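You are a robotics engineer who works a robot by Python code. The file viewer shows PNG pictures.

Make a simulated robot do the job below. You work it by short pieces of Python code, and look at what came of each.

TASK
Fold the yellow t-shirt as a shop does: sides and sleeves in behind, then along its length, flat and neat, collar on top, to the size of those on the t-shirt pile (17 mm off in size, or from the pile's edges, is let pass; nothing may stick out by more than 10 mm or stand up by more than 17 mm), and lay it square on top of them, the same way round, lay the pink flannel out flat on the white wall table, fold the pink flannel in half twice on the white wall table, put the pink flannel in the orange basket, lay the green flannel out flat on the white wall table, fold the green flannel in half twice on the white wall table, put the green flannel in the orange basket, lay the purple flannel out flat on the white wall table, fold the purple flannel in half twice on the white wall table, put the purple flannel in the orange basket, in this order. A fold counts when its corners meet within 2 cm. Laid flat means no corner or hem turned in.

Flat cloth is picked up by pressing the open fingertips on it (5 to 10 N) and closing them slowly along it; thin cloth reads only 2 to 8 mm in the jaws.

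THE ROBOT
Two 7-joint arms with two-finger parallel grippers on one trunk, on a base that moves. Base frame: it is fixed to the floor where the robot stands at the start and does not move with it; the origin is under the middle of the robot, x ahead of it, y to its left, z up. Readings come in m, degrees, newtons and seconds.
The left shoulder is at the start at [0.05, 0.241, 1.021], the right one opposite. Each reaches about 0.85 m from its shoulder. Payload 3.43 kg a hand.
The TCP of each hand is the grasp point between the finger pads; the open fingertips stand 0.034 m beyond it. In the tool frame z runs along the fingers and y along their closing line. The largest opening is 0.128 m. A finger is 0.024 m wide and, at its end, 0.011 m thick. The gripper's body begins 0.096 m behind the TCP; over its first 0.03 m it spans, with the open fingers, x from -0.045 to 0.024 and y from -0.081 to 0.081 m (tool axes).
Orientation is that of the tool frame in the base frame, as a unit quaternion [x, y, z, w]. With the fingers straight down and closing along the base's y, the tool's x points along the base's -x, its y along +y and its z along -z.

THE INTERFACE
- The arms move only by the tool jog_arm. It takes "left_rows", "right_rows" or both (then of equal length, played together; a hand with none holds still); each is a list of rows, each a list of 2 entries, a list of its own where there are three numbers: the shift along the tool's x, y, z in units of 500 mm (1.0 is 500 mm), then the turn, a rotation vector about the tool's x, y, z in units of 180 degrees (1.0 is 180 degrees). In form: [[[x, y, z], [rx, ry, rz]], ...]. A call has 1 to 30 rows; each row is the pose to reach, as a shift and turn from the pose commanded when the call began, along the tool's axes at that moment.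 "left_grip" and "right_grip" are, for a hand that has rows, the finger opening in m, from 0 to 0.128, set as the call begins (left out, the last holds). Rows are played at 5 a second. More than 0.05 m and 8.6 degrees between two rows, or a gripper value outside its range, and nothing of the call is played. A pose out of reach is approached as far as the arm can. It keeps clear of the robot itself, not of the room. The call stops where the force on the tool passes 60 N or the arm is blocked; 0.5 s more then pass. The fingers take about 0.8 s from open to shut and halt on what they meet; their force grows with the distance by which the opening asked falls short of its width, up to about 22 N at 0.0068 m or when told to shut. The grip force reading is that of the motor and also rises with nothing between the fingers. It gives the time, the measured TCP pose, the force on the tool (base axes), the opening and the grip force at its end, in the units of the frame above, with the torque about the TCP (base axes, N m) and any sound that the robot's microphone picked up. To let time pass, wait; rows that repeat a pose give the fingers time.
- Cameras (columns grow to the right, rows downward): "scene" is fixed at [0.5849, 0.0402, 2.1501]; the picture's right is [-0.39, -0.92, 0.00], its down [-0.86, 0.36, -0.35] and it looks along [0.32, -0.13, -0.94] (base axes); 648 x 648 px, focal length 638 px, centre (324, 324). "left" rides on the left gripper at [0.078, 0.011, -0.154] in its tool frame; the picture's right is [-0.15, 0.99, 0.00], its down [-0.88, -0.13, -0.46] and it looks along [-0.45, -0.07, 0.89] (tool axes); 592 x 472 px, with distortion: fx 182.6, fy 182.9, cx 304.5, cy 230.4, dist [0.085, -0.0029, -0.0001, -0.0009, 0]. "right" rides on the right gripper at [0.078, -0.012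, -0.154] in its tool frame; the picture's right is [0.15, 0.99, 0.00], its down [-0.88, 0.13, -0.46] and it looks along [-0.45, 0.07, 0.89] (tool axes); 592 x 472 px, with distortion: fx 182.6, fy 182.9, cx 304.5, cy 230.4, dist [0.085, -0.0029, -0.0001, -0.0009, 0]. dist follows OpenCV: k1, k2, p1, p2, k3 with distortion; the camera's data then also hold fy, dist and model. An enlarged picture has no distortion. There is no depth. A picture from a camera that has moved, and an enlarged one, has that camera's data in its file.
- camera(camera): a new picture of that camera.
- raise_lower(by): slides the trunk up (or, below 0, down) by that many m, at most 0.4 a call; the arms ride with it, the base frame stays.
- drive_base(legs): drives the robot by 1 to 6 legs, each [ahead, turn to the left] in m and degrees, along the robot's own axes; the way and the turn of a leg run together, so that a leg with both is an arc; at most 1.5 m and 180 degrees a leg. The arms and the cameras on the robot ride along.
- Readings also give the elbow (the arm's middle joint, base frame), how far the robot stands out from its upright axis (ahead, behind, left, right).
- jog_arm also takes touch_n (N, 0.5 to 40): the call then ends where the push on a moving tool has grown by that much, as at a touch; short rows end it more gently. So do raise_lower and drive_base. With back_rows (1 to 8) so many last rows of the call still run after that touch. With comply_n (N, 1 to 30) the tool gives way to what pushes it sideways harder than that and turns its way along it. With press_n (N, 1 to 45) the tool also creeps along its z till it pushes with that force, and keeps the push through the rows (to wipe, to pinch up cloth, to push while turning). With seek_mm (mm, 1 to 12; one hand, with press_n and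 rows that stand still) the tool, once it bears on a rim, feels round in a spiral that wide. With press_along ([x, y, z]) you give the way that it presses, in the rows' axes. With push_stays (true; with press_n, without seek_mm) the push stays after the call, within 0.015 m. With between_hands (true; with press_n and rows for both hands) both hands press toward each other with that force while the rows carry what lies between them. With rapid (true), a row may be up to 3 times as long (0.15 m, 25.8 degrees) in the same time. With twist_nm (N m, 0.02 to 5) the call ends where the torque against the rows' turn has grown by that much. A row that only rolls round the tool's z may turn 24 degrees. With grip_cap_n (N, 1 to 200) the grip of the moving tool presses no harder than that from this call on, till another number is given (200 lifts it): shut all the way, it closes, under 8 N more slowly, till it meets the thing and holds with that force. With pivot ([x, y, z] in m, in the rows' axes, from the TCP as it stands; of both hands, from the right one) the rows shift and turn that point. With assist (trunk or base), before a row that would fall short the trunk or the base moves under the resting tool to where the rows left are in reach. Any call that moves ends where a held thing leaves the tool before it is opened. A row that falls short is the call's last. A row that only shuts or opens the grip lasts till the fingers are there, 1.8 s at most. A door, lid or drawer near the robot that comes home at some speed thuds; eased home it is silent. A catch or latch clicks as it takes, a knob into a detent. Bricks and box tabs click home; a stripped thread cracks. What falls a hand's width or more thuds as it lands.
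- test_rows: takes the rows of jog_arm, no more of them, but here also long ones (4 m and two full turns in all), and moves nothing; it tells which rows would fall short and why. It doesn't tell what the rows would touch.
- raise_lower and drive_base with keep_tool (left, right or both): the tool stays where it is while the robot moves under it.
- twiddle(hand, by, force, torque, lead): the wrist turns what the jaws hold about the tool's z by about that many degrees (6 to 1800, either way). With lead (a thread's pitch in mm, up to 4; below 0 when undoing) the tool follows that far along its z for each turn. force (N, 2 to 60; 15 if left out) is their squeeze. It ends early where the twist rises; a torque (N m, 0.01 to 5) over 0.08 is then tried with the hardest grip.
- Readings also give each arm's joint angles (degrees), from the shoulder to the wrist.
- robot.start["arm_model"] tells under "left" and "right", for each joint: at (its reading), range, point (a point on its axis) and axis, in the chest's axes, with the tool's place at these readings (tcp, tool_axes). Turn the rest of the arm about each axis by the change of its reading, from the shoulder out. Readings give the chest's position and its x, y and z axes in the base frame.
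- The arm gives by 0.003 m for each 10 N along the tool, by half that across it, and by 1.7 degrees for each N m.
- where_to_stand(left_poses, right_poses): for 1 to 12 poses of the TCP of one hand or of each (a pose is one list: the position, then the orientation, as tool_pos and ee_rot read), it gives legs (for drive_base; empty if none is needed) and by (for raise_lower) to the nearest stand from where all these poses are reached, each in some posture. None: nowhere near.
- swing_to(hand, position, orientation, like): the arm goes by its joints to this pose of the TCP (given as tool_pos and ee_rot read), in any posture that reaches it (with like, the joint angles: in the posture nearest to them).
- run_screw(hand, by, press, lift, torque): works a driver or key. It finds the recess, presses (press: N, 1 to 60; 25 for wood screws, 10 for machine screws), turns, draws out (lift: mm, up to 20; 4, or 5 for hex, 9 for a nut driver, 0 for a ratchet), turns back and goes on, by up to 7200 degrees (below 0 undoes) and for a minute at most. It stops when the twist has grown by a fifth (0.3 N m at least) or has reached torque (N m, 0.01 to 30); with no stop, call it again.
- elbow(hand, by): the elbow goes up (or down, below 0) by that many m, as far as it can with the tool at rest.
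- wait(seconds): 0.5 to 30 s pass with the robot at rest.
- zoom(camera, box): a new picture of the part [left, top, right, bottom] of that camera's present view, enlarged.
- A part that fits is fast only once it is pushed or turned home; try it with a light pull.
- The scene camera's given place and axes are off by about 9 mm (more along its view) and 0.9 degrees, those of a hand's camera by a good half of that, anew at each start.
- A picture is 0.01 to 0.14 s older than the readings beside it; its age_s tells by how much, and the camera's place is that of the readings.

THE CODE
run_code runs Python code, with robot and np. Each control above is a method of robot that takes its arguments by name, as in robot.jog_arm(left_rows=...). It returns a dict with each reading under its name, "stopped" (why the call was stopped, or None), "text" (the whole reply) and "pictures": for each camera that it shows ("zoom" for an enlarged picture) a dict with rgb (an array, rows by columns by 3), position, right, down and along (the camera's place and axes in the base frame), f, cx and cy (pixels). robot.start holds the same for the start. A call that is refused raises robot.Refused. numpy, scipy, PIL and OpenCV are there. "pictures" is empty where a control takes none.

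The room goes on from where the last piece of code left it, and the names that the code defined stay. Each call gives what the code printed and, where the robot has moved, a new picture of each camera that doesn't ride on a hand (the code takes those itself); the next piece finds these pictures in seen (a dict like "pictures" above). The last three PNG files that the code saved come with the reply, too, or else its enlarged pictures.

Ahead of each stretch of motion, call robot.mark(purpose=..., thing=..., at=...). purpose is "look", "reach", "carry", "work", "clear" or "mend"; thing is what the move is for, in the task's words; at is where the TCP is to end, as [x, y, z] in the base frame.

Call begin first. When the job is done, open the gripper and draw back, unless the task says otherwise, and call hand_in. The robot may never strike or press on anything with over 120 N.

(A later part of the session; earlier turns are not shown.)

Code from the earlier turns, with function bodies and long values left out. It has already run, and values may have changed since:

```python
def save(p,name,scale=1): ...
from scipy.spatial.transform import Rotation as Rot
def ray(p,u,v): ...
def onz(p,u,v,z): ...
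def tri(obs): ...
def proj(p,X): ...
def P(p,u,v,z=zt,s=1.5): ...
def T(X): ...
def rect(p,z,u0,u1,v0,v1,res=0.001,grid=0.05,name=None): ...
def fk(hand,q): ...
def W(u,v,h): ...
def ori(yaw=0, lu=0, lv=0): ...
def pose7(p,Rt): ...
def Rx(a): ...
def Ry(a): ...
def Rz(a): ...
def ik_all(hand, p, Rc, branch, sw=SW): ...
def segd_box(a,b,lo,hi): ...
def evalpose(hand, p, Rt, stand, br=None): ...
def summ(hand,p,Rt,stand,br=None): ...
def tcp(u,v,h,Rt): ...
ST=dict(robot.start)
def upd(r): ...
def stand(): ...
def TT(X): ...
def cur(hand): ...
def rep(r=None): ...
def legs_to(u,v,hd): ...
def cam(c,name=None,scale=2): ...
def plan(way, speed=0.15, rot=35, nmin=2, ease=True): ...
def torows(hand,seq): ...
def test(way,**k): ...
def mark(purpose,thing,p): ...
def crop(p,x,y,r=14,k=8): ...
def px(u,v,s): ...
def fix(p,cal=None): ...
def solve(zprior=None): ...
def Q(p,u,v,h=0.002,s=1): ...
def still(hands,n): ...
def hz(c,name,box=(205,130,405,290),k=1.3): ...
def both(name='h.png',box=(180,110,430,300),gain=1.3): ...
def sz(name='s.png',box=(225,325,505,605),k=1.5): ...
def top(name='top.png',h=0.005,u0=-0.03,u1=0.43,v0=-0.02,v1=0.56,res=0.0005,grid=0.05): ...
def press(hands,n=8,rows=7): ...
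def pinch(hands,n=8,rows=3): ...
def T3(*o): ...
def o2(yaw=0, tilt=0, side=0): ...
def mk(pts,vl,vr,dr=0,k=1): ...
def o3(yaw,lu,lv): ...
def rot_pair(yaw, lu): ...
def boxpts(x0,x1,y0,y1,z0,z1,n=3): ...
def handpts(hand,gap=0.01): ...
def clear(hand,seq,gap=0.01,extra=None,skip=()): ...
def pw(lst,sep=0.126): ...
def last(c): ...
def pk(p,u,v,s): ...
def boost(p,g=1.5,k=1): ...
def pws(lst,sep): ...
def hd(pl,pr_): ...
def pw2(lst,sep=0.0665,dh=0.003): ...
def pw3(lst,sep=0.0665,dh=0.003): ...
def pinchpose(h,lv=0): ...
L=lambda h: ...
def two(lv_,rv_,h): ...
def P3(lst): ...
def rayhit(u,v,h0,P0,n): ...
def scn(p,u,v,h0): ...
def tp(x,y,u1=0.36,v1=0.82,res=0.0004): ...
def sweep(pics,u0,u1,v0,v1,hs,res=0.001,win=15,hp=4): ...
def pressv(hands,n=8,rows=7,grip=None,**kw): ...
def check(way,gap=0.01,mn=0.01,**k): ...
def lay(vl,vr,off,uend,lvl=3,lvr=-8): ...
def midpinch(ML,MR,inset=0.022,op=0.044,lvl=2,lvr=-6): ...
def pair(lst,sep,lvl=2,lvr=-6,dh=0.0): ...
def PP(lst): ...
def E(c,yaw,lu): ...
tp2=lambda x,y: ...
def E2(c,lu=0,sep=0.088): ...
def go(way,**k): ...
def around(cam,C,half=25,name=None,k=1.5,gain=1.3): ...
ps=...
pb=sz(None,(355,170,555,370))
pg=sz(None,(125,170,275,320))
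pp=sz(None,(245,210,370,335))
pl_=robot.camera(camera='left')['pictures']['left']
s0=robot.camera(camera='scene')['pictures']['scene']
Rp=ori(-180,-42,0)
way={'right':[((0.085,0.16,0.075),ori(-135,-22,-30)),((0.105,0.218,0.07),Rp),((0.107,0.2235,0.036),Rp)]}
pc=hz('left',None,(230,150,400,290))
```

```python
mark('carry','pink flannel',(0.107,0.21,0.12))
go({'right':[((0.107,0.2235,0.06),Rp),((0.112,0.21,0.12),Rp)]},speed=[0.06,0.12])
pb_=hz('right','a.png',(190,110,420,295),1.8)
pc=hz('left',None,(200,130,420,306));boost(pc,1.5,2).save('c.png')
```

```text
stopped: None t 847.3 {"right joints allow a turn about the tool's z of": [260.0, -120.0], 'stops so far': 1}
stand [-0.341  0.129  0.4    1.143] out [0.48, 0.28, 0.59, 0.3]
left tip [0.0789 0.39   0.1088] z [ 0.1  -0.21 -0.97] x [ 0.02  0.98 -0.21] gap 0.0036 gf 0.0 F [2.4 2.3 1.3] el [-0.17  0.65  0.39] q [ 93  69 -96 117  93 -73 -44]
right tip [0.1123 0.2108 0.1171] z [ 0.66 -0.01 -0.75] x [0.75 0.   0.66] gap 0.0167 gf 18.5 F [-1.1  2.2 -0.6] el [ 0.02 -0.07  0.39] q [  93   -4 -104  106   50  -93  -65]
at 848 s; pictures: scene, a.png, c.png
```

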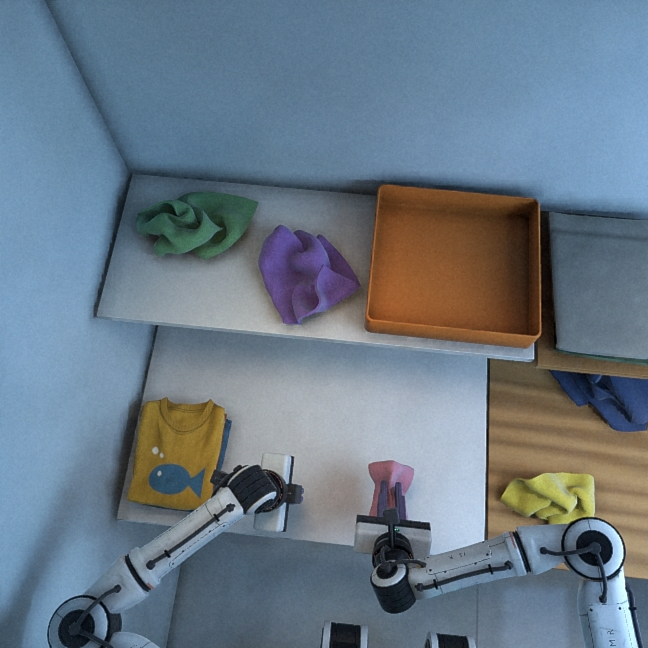

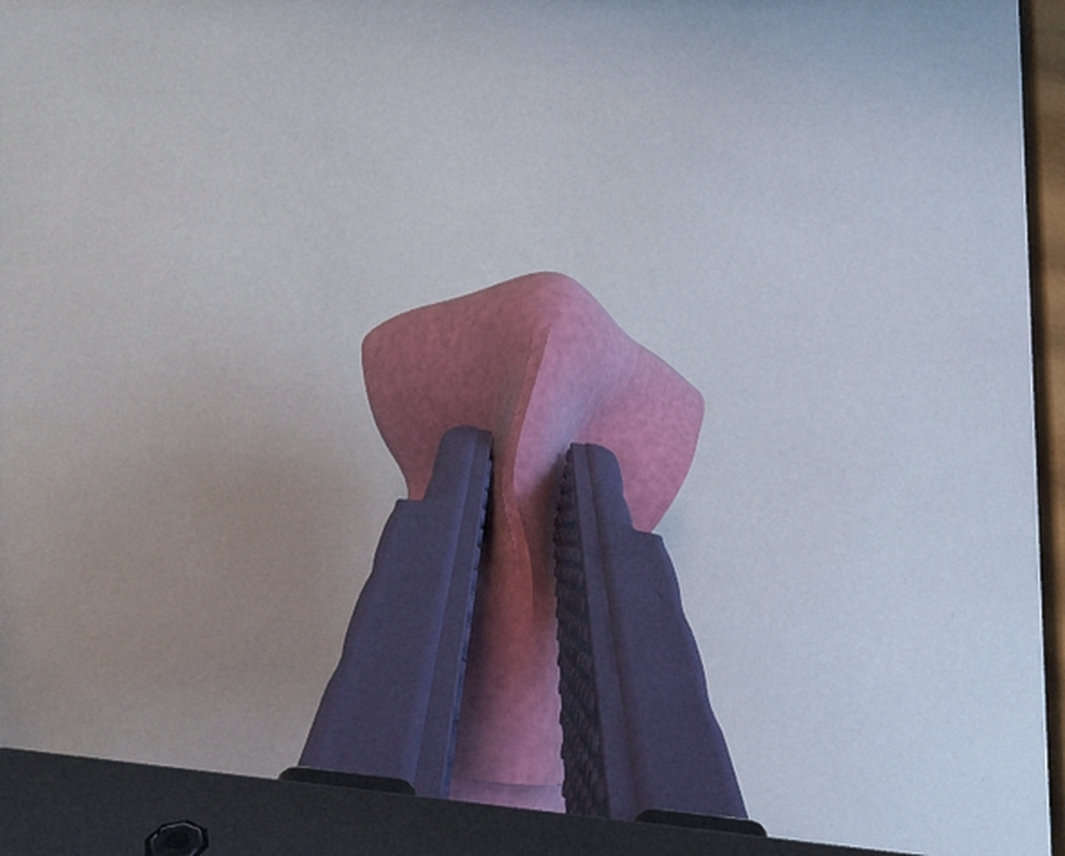

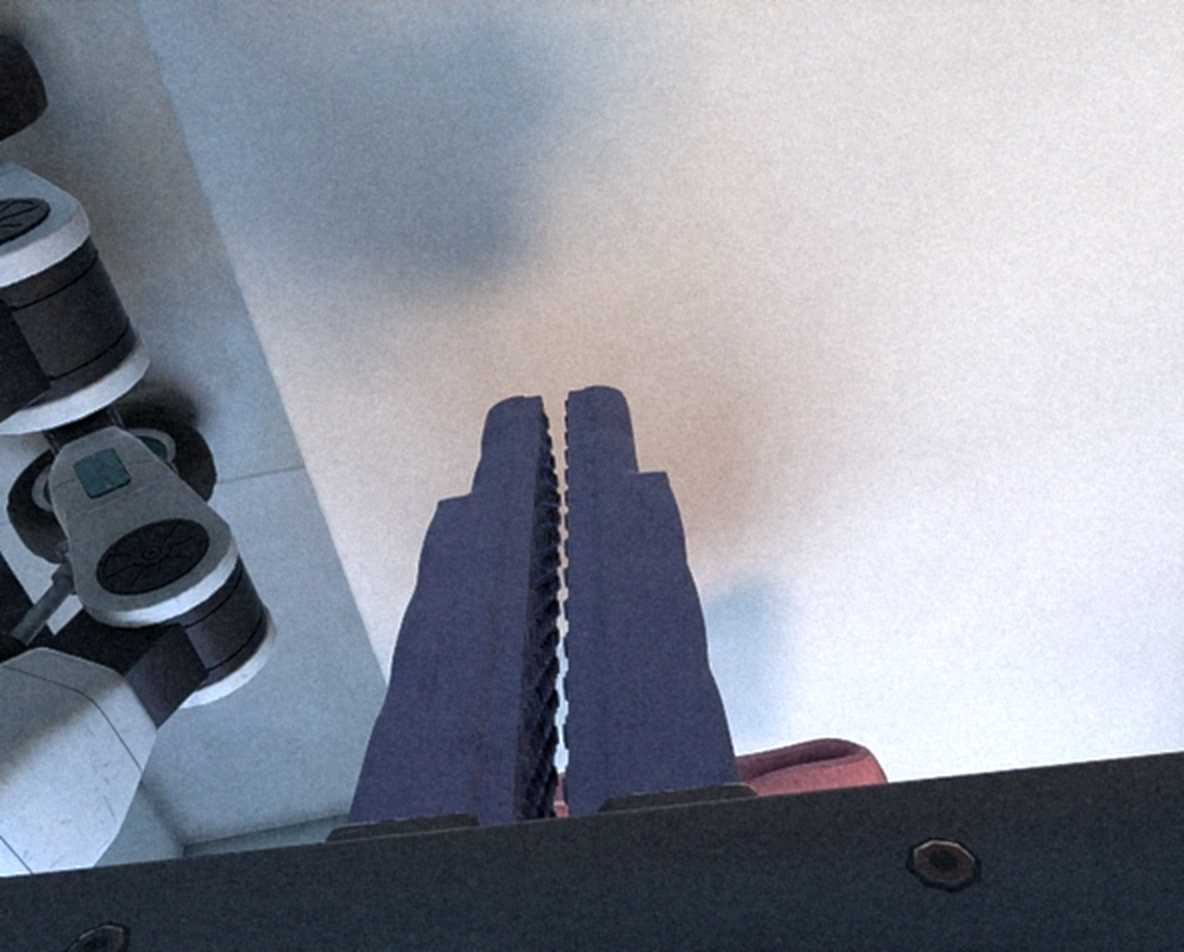

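```python
Rg=ori(180,-52,0)
way={'right':[((0.16,0.16,0.32),Rp),((0.2,0.125,0.48),Rp),((0.27,0.11,0.51),Rp)],
     'left':[((0.14,0.47,0.30),ori(235,-25,6)),((0.18,0.54,0.45),ori(195,-45,0)),((0.21,0.57,0.49),Rg)]}
if check(way,0.018):
    mark('carry','pink flannel',(0.41,0.11,0.51))
    go(way,speed=0.2,rot=40)
```

```text
right {}
left {}
hands 0.084 0 of 19
19 rows; every row is in reach
stopped: None t 851.4 {"left joints allow a turn about the tool's z of": [10.0, -330.0], "right joints allow a turn about the tool's z of": [310.0, -40.0], 'stops so far': 1}
stand [-0.341  0.129  0.4    1.144] out [0.62, 0.28, 0.59, 0.32]
left tip [0.2096 0.5703 0.4911] z [ 0.79  0.   -0.62] x [ 0.62 -0.    0.79] gap 0.0036 gf 0.1 F [-0.9  1.1 -0.5] el [-0.2   0.66  0.45] q [ 121   72  -75   94   83  -85 -159]
right tip [0.2693 0.1102 0.5103] z [ 0.67 -0.   -0.74] x [0.74 0.   0.67] gap 0.0166 gf 18.0 F [-2.2  2.9 -0.3] el [-0.03 -0.12  0.56] q [ 123    5  -77   61   76  -97 -126]
at 852 s; pictures: scene
```

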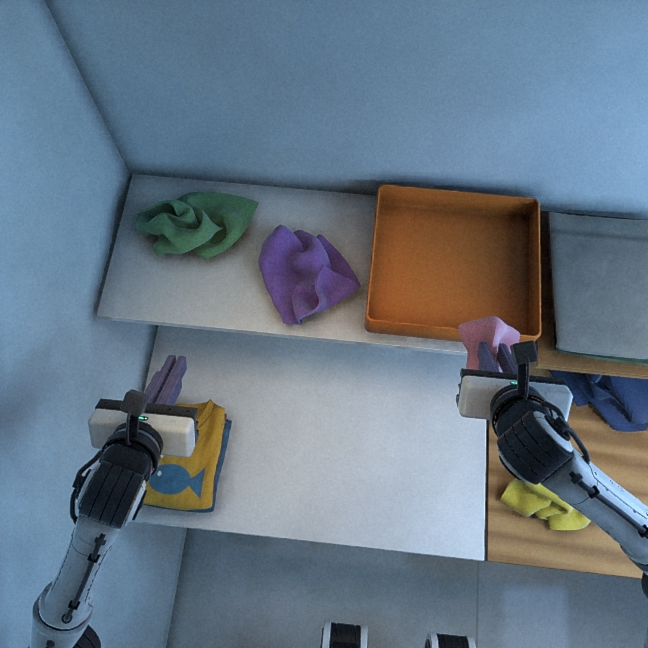

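```python
r=upd(robot.drive_base(legs=[[0.14,0]]));rep(r)
pa=hz('right','a.png',(160,80,450,312),1.8)
pgl=hz('left',None,(210,110,370,238));boost(pgl,1.8,2).save('c.png')
```

```text
stopped: None t 853.3 {'stops so far': 1}
stand [-0.205  0.131  0.4    1.144] out [0.62, 0.28, 0.59, 0.32]
left tip [0.3487 0.5702 0.4903] z [ 0.79  0.   -0.62] x [ 0.62 -0.    0.79] gap 0.0036 gf 0.0 F [-1.6  2.1  0.6] el [-0.06  0.66  0.45] q [ 121   72  -75   94   83  -85 -158]
right tip [0.4081 0.1099 0.5096] z [ 0.67 -0.   -0.74] x [ 0.74 -0.    0.67] gap 0.0166 gf 18.0 F [-2.   2.3  0.4] el [ 0.1  -0.12  0.56] q [ 123    5  -77   61   76  -97 -126]
at 853 s; pictures: scene, a.png, c.png
```

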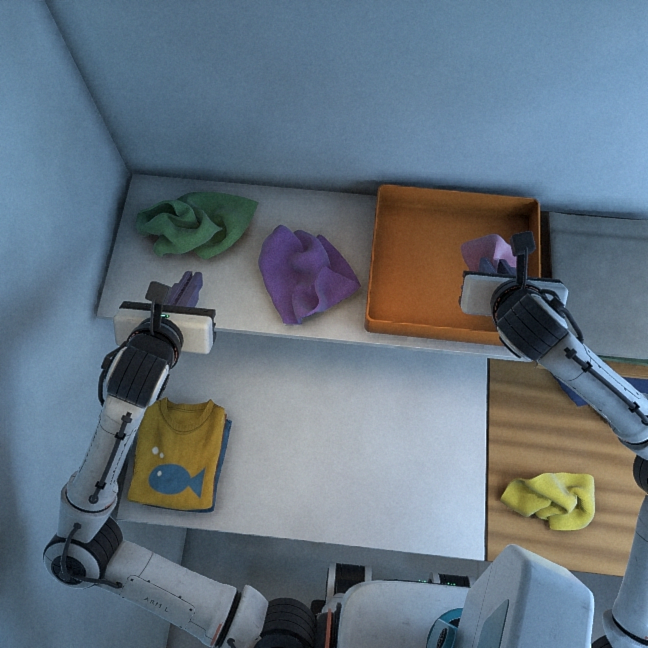

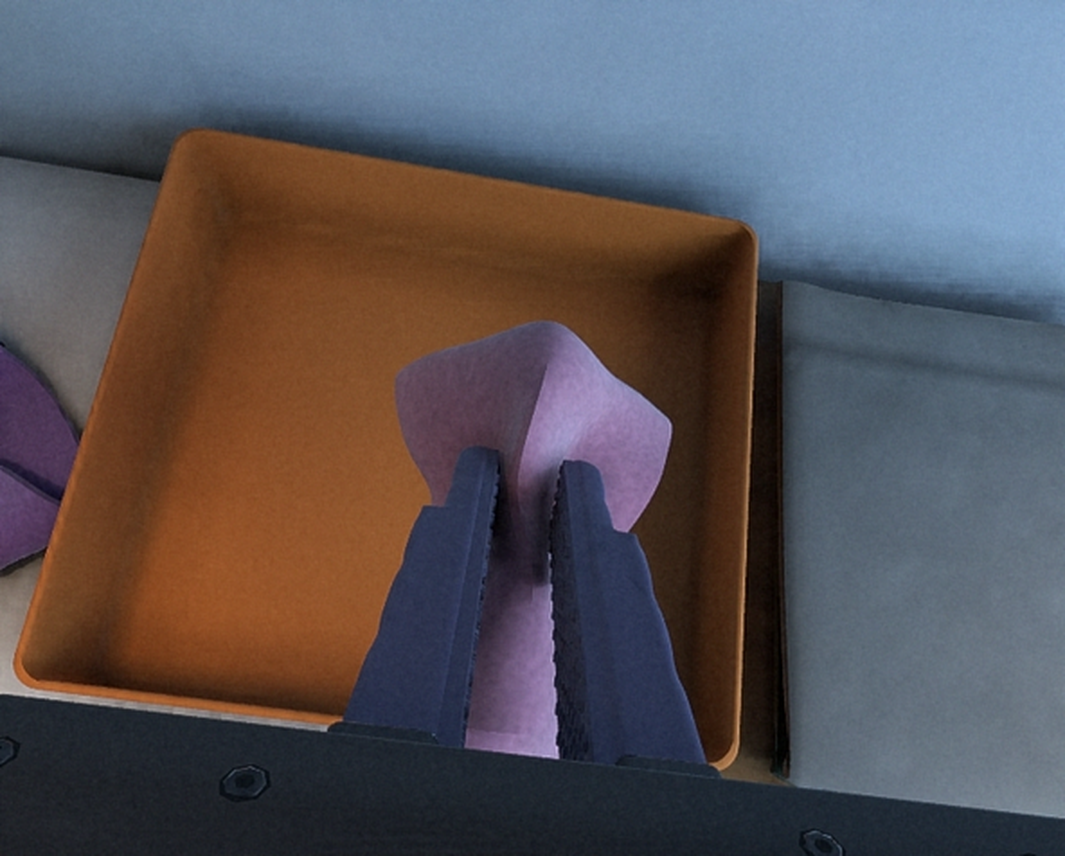

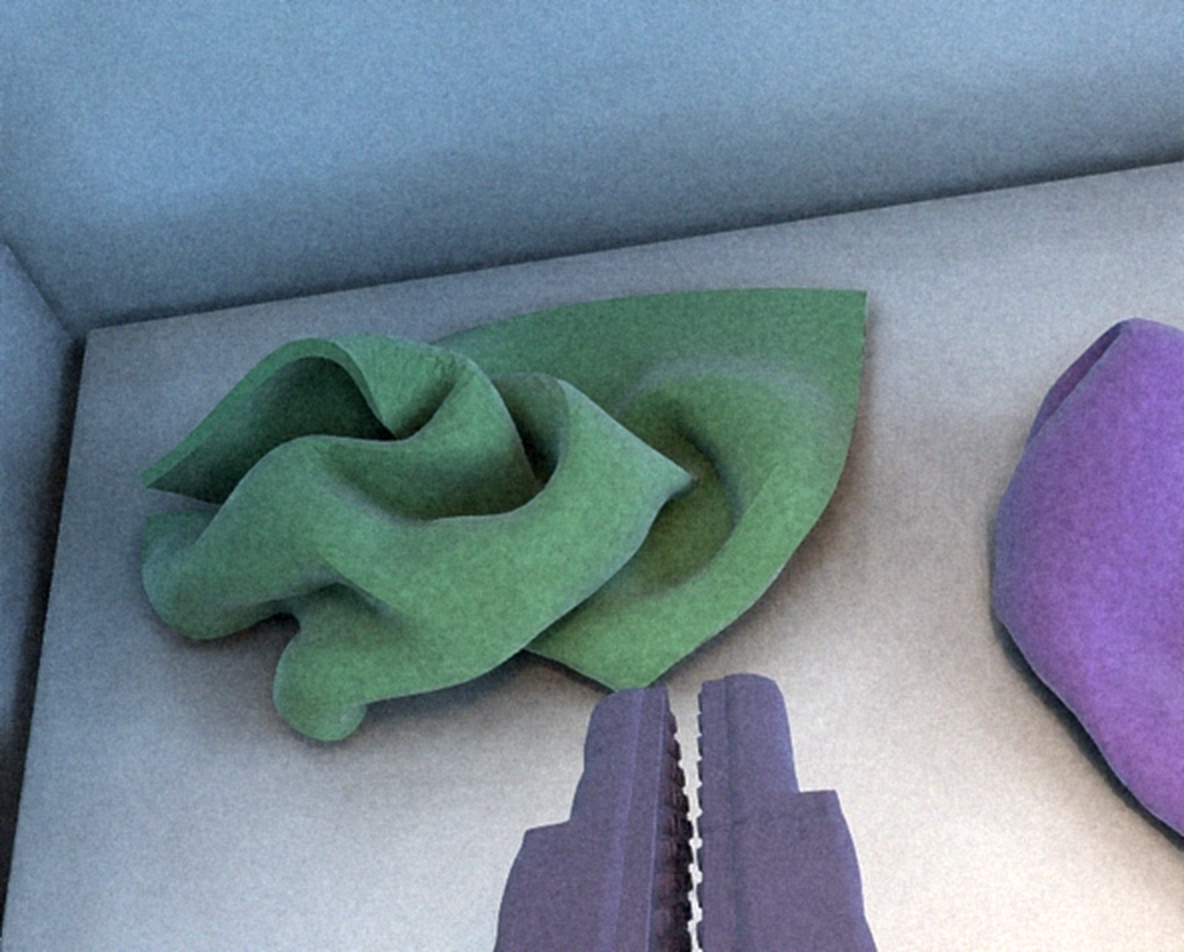

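```python
print('FR',T3(pk(pb,948,156,1.6),pk(pa,752,228,1.8)),'FL',T3(pk(pb,130,80,1.6),pk(pa,184,135,1.8)),'NL',T3(pk(pb,64,770,1.6),pk(pa,20,677,1.8)))
print('floor FR',T3(pk(pb,900,238,1.6),pk(pa,716,292,1.8)))
way={'right':[((0.49,0.095,0.475),Rp),((0.53,0.088,0.44),Rp),((0.532,0.087,0.40),Rp)]}
check(way,0.018,skip=('basket',))
```

```text
FR (array([0.5989, 0.0097, 0.4128]), [0.0002, 0.0002]) FL (array([0.6017, 0.2916, 0.4098]), [0.0003, 0.0003]) NL (array([0.3414, 0.2931, 0.4092]), [0.0004, 0.0004])
floor FR (array([0.5939, 0.0119, 0.3663]), [0.0003, 0.0003])
right {'shelf': (0.03, 'fing', 8)}
hands 0.299 0 of 9
9 rows; every row is in reach
at 853 s; pictures: scene
```

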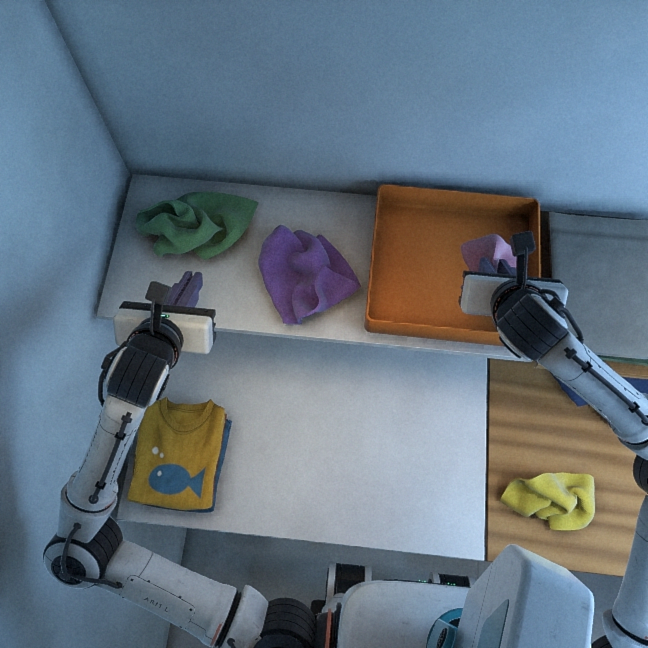

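```python
way={'right':[((0.49,0.095,0.485),Rp),((0.533,0.089,0.445),Rp),((0.535,0.088,0.394),Rp)]}
mark('carry','pink flannel',(0.535,0.088,0.387))
go(way,speed=[0.14,0.12,0.05],hold=1)
pa=hz('right','a.png',(190,110,420,295),1.8)
```

```text
stopped: None t 856.1 {"right joints allow a turn about the tool's z of": [320.0, -30.0], 'stops so far': 1}
stand [-0.205  0.131  0.4    1.144] out [0.75, 0.28, 0.59, 0.29]
left tip [0.3485 0.5705 0.4907] z [ 0.79  0.   -0.61] x [0.62 0.   0.79] gap 0.0036 gf 0.0 F [0.4 2.3 0.3] el [-0.06  0.66  0.45] q [ 121   72  -75   94   83  -85 -158]
right tip [0.5348 0.0886 0.3958] z [ 0.67 -0.   -0.74] x [ 0.74 -0.    0.67] gap 0.0167 gf 18.7 F [-2.2  0.7  1.5] el [ 0.14 -0.09  0.49] q [ 110    1  -83   42   69  -78 -137]
at 856 s; pictures: scene, a.png
```

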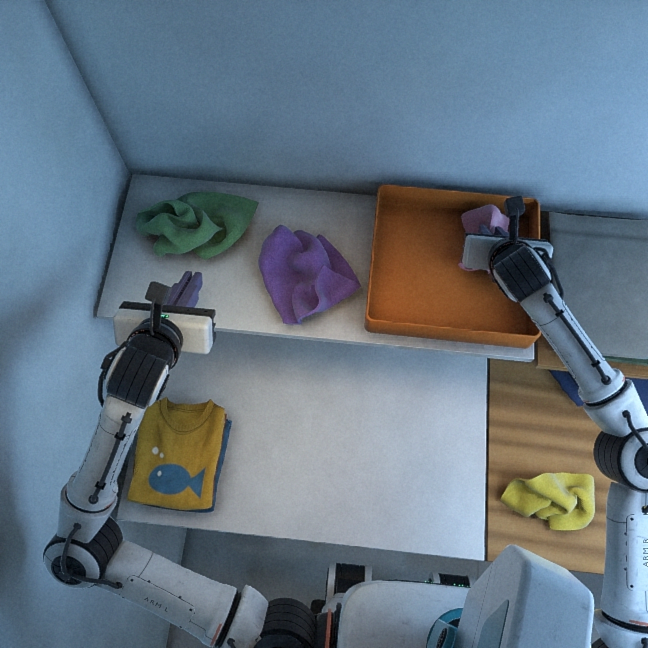

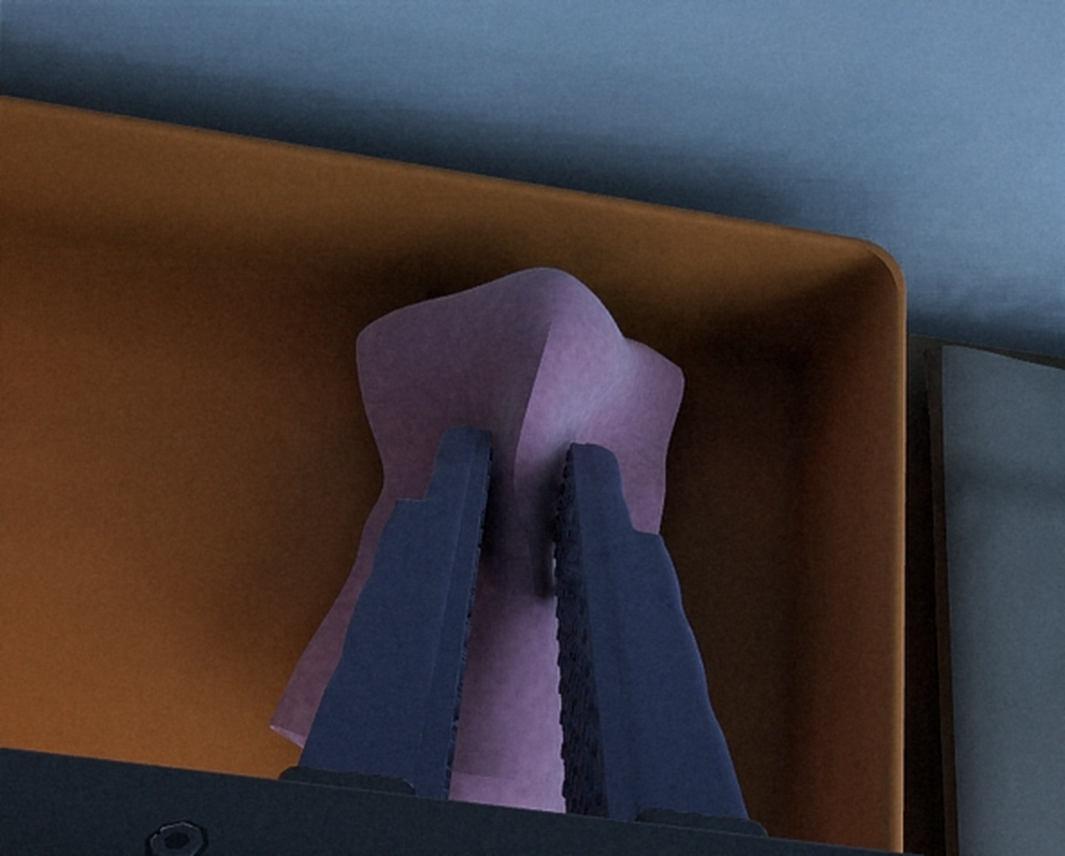

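```python
pa=hz('right',None,(255,150,375,270));boost(pa,3.0,1.8).save('a.png')
ps=sz(None,(440,190,540,290));ps['who']='scene';boost(ps,2,1.5).save('b.png')
bx=around('left',(0.52,0.09,0.39),25);print(bx)
try:
    pc=hz('left',None,bx);boost(pc,2.2,1.6).save('c.png')
except Exception as e: print(e)
```

```text
[597, 79, 647, 129]
597 is not a number from 0 to 592
at 856 s; pictures: a.png, b.png
```

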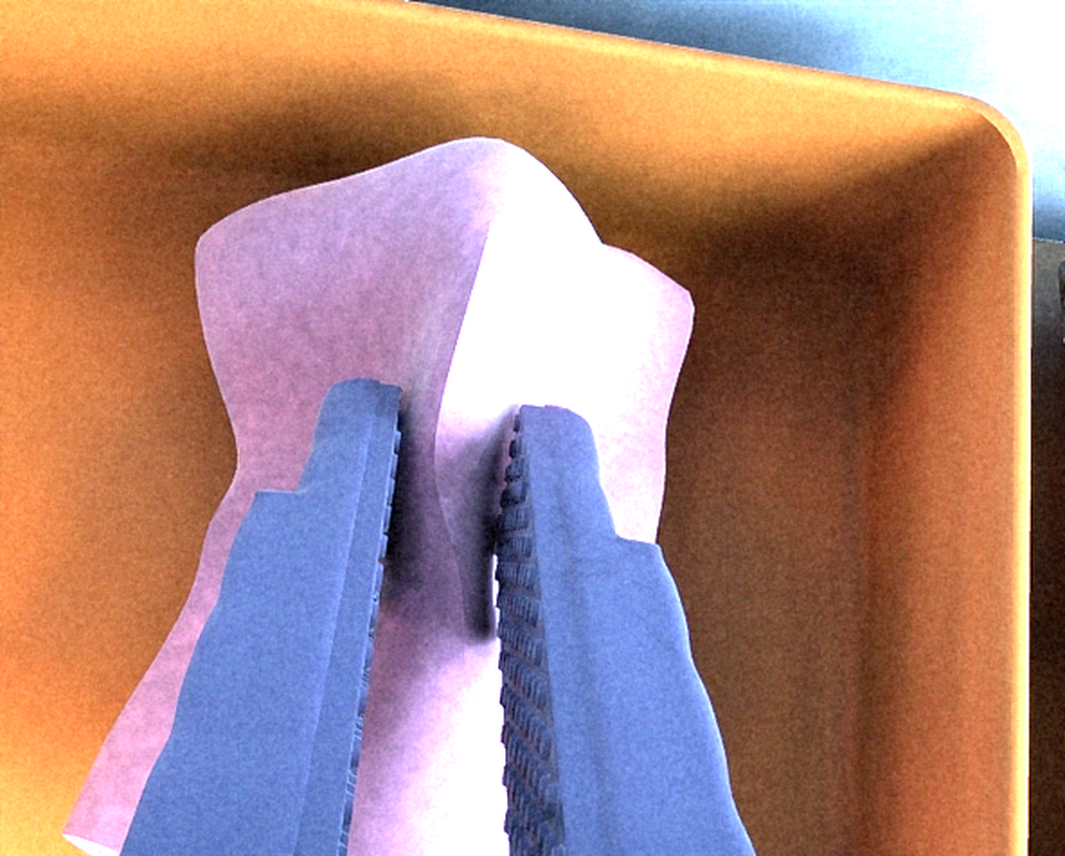

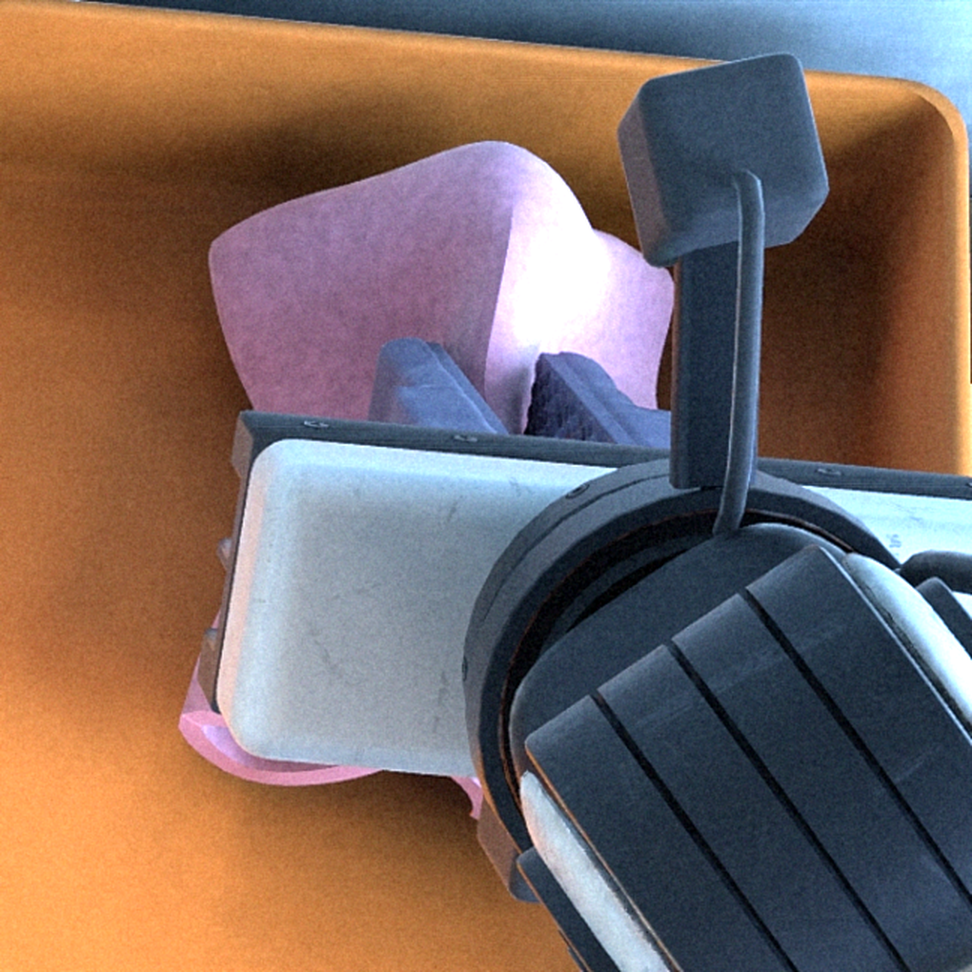

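```python
way={'right':[((0.535,0.080,0.42),Rp),((0.535,0.068,0.432),Rp),((0.535,0.085,0.415),Rp),((0.535,0.11,0.402),Rp),((0.535,0.135,0.394),Rp)]}
if check(way,0.018,skip=('basket',)):
    mark('mend','pink flannel',(0.535,0.135,0.394))
    go(way,speed=[0.06,0.05,0.06,0.06,0.05],hold=1)
    pa=hz('right',None,(190,110,420,295));boost(pa,1.8,1.8).save('a.png')
    ps=sz(None,(425,190,525,290));ps['who']='scene';boost(ps,2,1.5).save('b.png')
```

```text
right {'shelf': (0.024, 'fing', 6)}
hands 0.309 6 of 7
7 rows; every row is in reach
stopped: None t 859.0 {"right joints allow a turn about the tool's z of": [310.0, -30.0], 'stops so far': 1}
stand [-0.205  0.131  0.4    1.144] out [0.75, 0.28, 0.59, 0.3]
left tip [0.3487 0.5701 0.4905] z [ 0.79  0.   -0.62] x [ 0.62 -0.    0.79] gap 0.0036 gf 0.1 F [-1.   1.7 -0.2] el [-0.06  0.66  0.45] q [ 121   72  -75   94   83  -85 -158]
right tip [0.5355 0.134  0.3927] z [ 0.67 -0.   -0.74] x [0.74 0.   0.67] gap 0.0166 gf 18.3 F [-0.8  0.   0. ] el [ 0.13 -0.04  0.49] q [ 110  -10  -81   29   68  -77 -140]
at 859 s; pictures: scene, a.png, b.png
```

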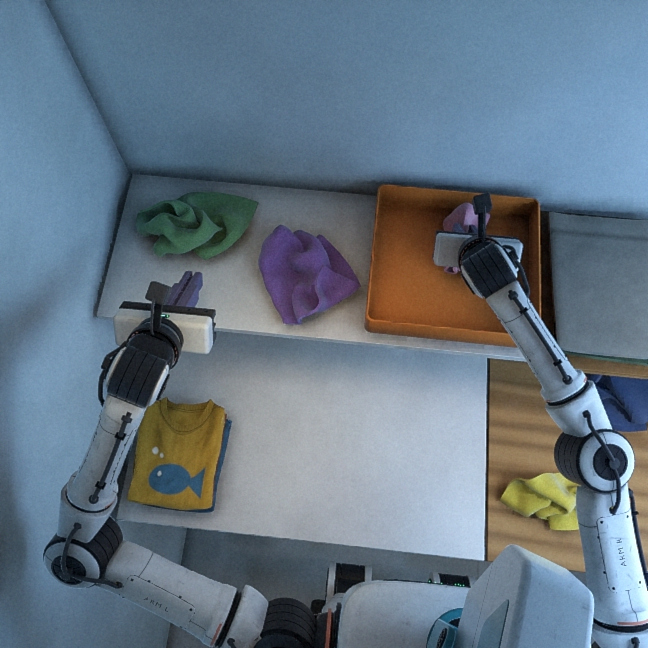

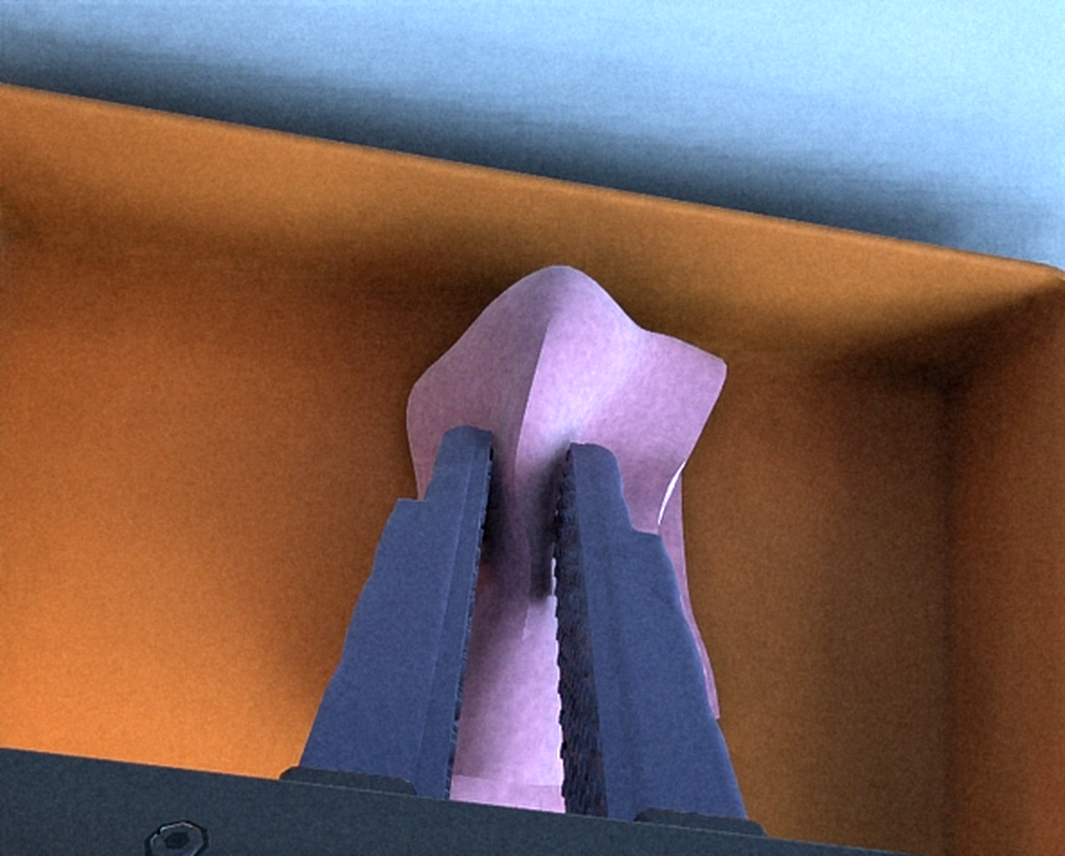

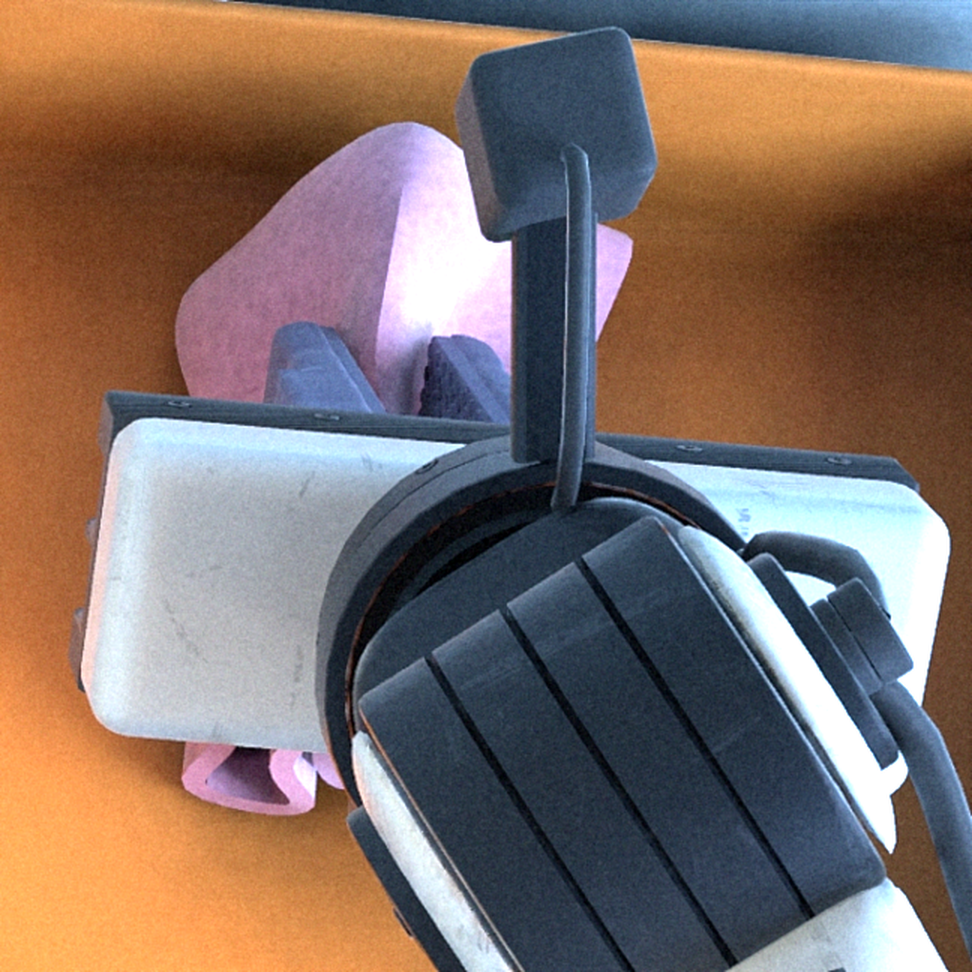

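```python
mark('carry','pink flannel',(0.535,0.108,0.391))
go({'right':[((0.535,0.109,0.391),Rp)]},speed=0.035,hold=1)
pa=hz('right',None,(190,110,420,295));boost(pa,1.8,1.8).save('a.png')
ps=sz(None,(430,190,530,290));ps['who']='scene';boost(ps,2,1.5).save('b.png')
```

```text
stopped: None t 860.5 {"right joints allow a turn about the tool's z of": [320.0, -30.0], 'stops so far': 1}
stand [-0.205  0.131  0.4    1.144] out [0.75, 0.28, 0.59, 0.29]
left tip [0.3485 0.5706 0.4905] z [ 0.79  0.   -0.61] x [0.62 0.   0.79] gap 0.0036 gf 0.1 F [-1.2  2.3  1.1] el [-0.06  0.66  0.45] q [ 121   72  -75   94   83  -85 -158]
right tip [0.534  0.1101 0.3917] z [ 0.67  0.01 -0.74] x [0.74 0.   0.67] gap 0.0166 gf 18.1 F [-0.8  3.1  0.7] el [ 0.14 -0.07  0.49] q [ 109   -3  -80   39   67  -78 -138]
at 861 s; pictures: scene, a.png, b.png
```

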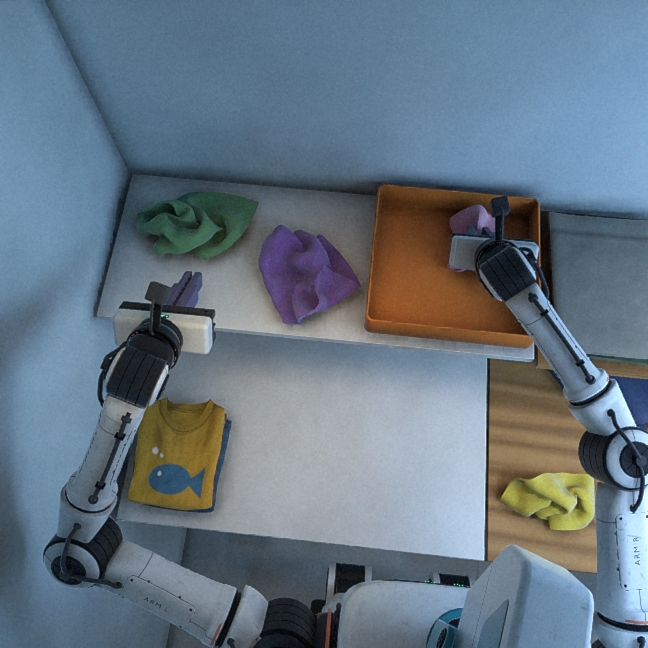

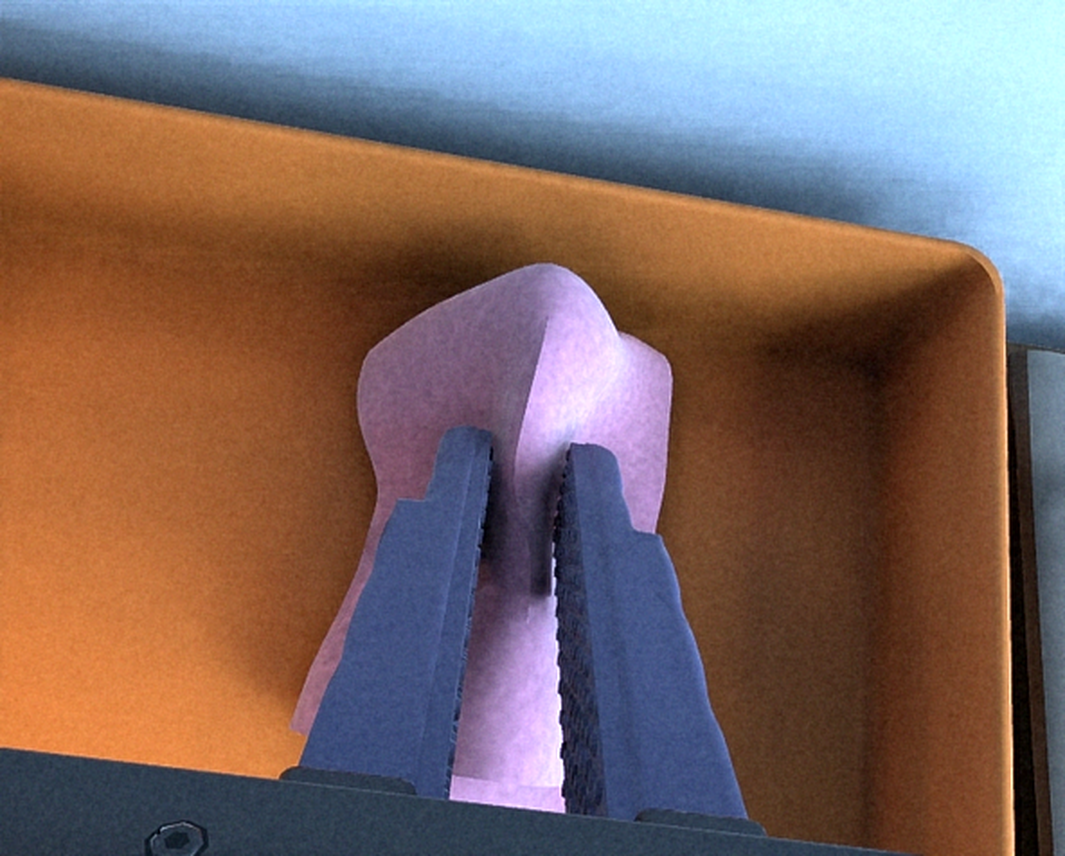

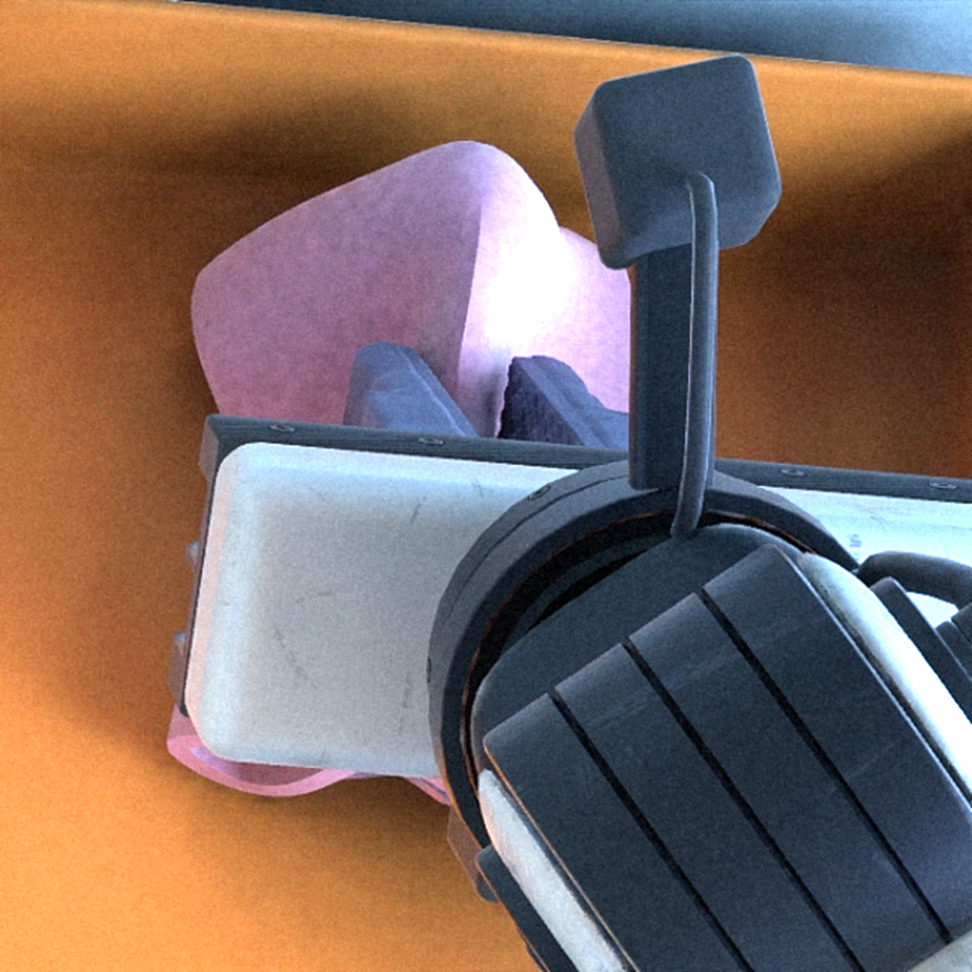

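```python
mark('carry','pink flannel',(0.535,0.123,0.386))
go({'right':[((0.535,0.124,0.3885),Rp)]},speed=0.035,quiet=True)
pressv(['right'],5,5)
pa=hz('right',None,(190,110,420,295));boost(pa,1.8,1.8).save('a.png')
ps=sz(None,(430,190,530,290));ps['who']='scene';boost(ps,2,1.5).save('b.png')
```

```text
stopped: None t 863.4 {'left_mean force': [0.43, 2.65, -0.59], 'right_mean force': [-2.79, 1.01, 3.57], "right joints allow a turn about the tool's z of": [320.0, -30.0], 'stops so far': 1}
stand [-0.205  0.131  0.4    1.144] out [0.75, 0.28, 0.59, 0.3]
left tip [0.3482 0.5702 0.4908] z [ 0.79  0.   -0.62] x [ 0.62 -0.    0.79] gap 0.0036 gf 0.0 F [-0.8  2.3 -0.4] el [-0.06  0.66  0.45] q [ 121   72  -75   94   83  -85 -158]
right tip [0.5351 0.123  0.3878] z [ 0.67  0.   -0.74] x [0.74 0.   0.67] gap 0.0164 gf 17.8 F [-2.2 -0.2  3.5] el [ 0.14 -0.06  0.49] q [ 109   -6  -81   35   67  -78 -138]
at 864 s; pictures: scene, a.png, b.png
```

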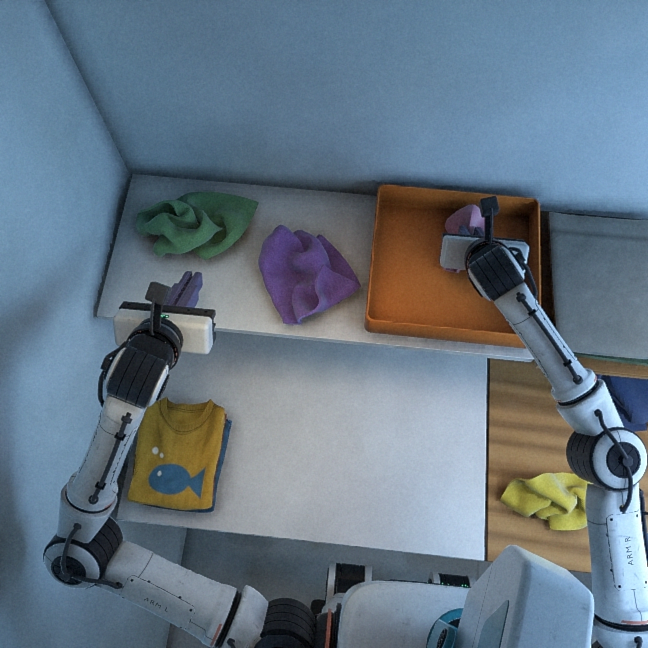

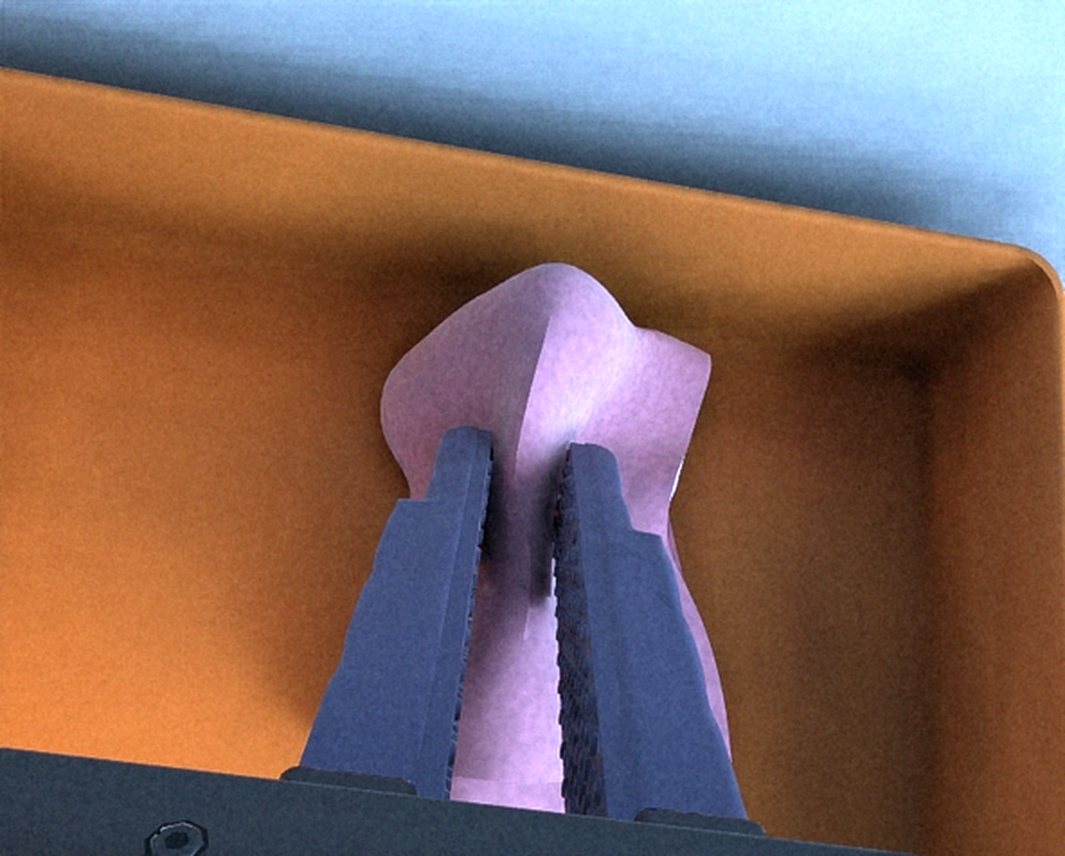

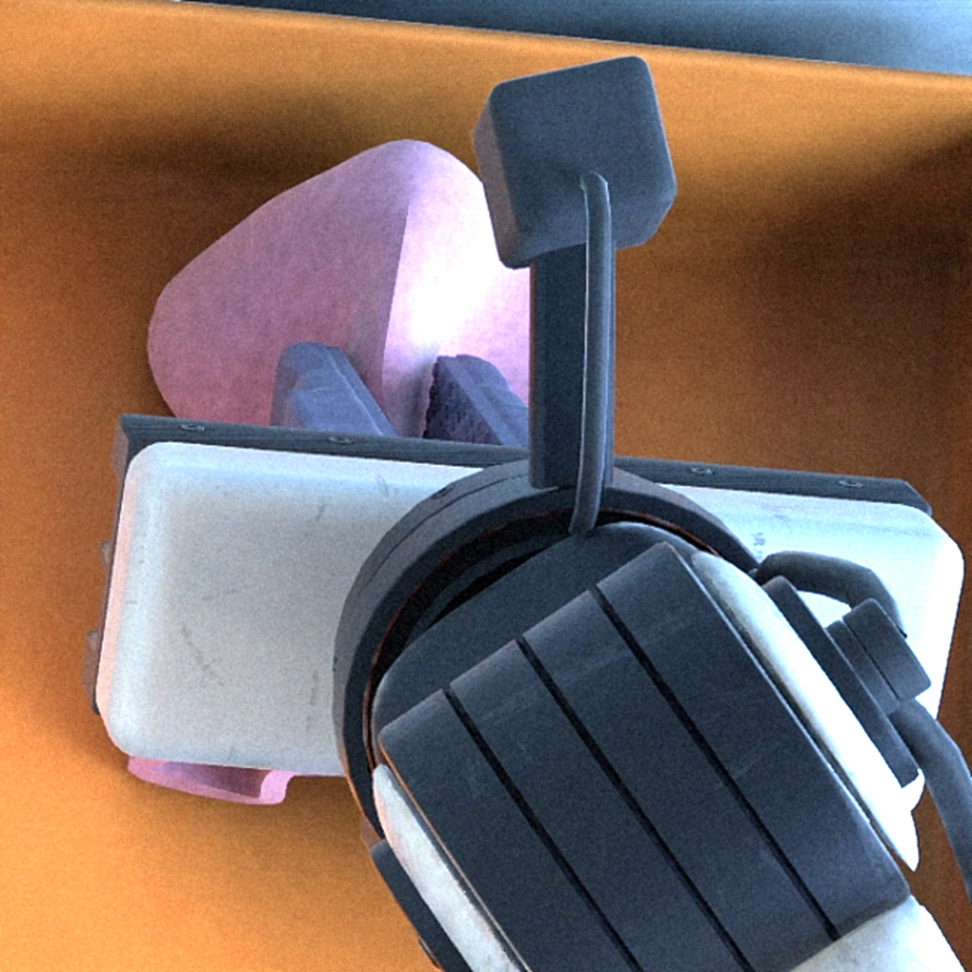

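```python
mark('clear','pink flannel',(0.535,0.123,0.387))
pressv(['right'],5,5,grip=0.065)
pa=hz('right',None,(190,110,420,295));boost(pa,1.8,1.8).save('a.png')
```

```text
stopped: None t 865.8 {'left_mean force': [0.19, 2.6, -0.29], 'right_mean force': [-0.91, 2.59, 1.18], "right joints allow a turn about the tool's z of": [320.0, -30.0], 'stops so far': 1}
stand [-0.205  0.131  0.4    1.144] out [0.75, 0.28, 0.59, 0.3]
left tip [0.3487 0.5703 0.4905] z [ 0.79  0.   -0.62] x [ 0.62 -0.    0.79] gap 0.0036 gf 0.1 F [-0.9  2.2 -0.5] el [-0.06  0.66  0.45] q [ 121   72  -75   94   83  -85 -158]
right tip [0.5354 0.1236 0.3821] z [ 0.67 -0.   -0.75] x [ 0.75 -0.    0.67] gap 0.0646 gf 0.2 F [-1.9  0.9  2. ] el [ 0.14 -0.06  0.48] q [ 108   -6  -81   36   66  -78 -138]
at 866 s; pictures: scene, a.png
```

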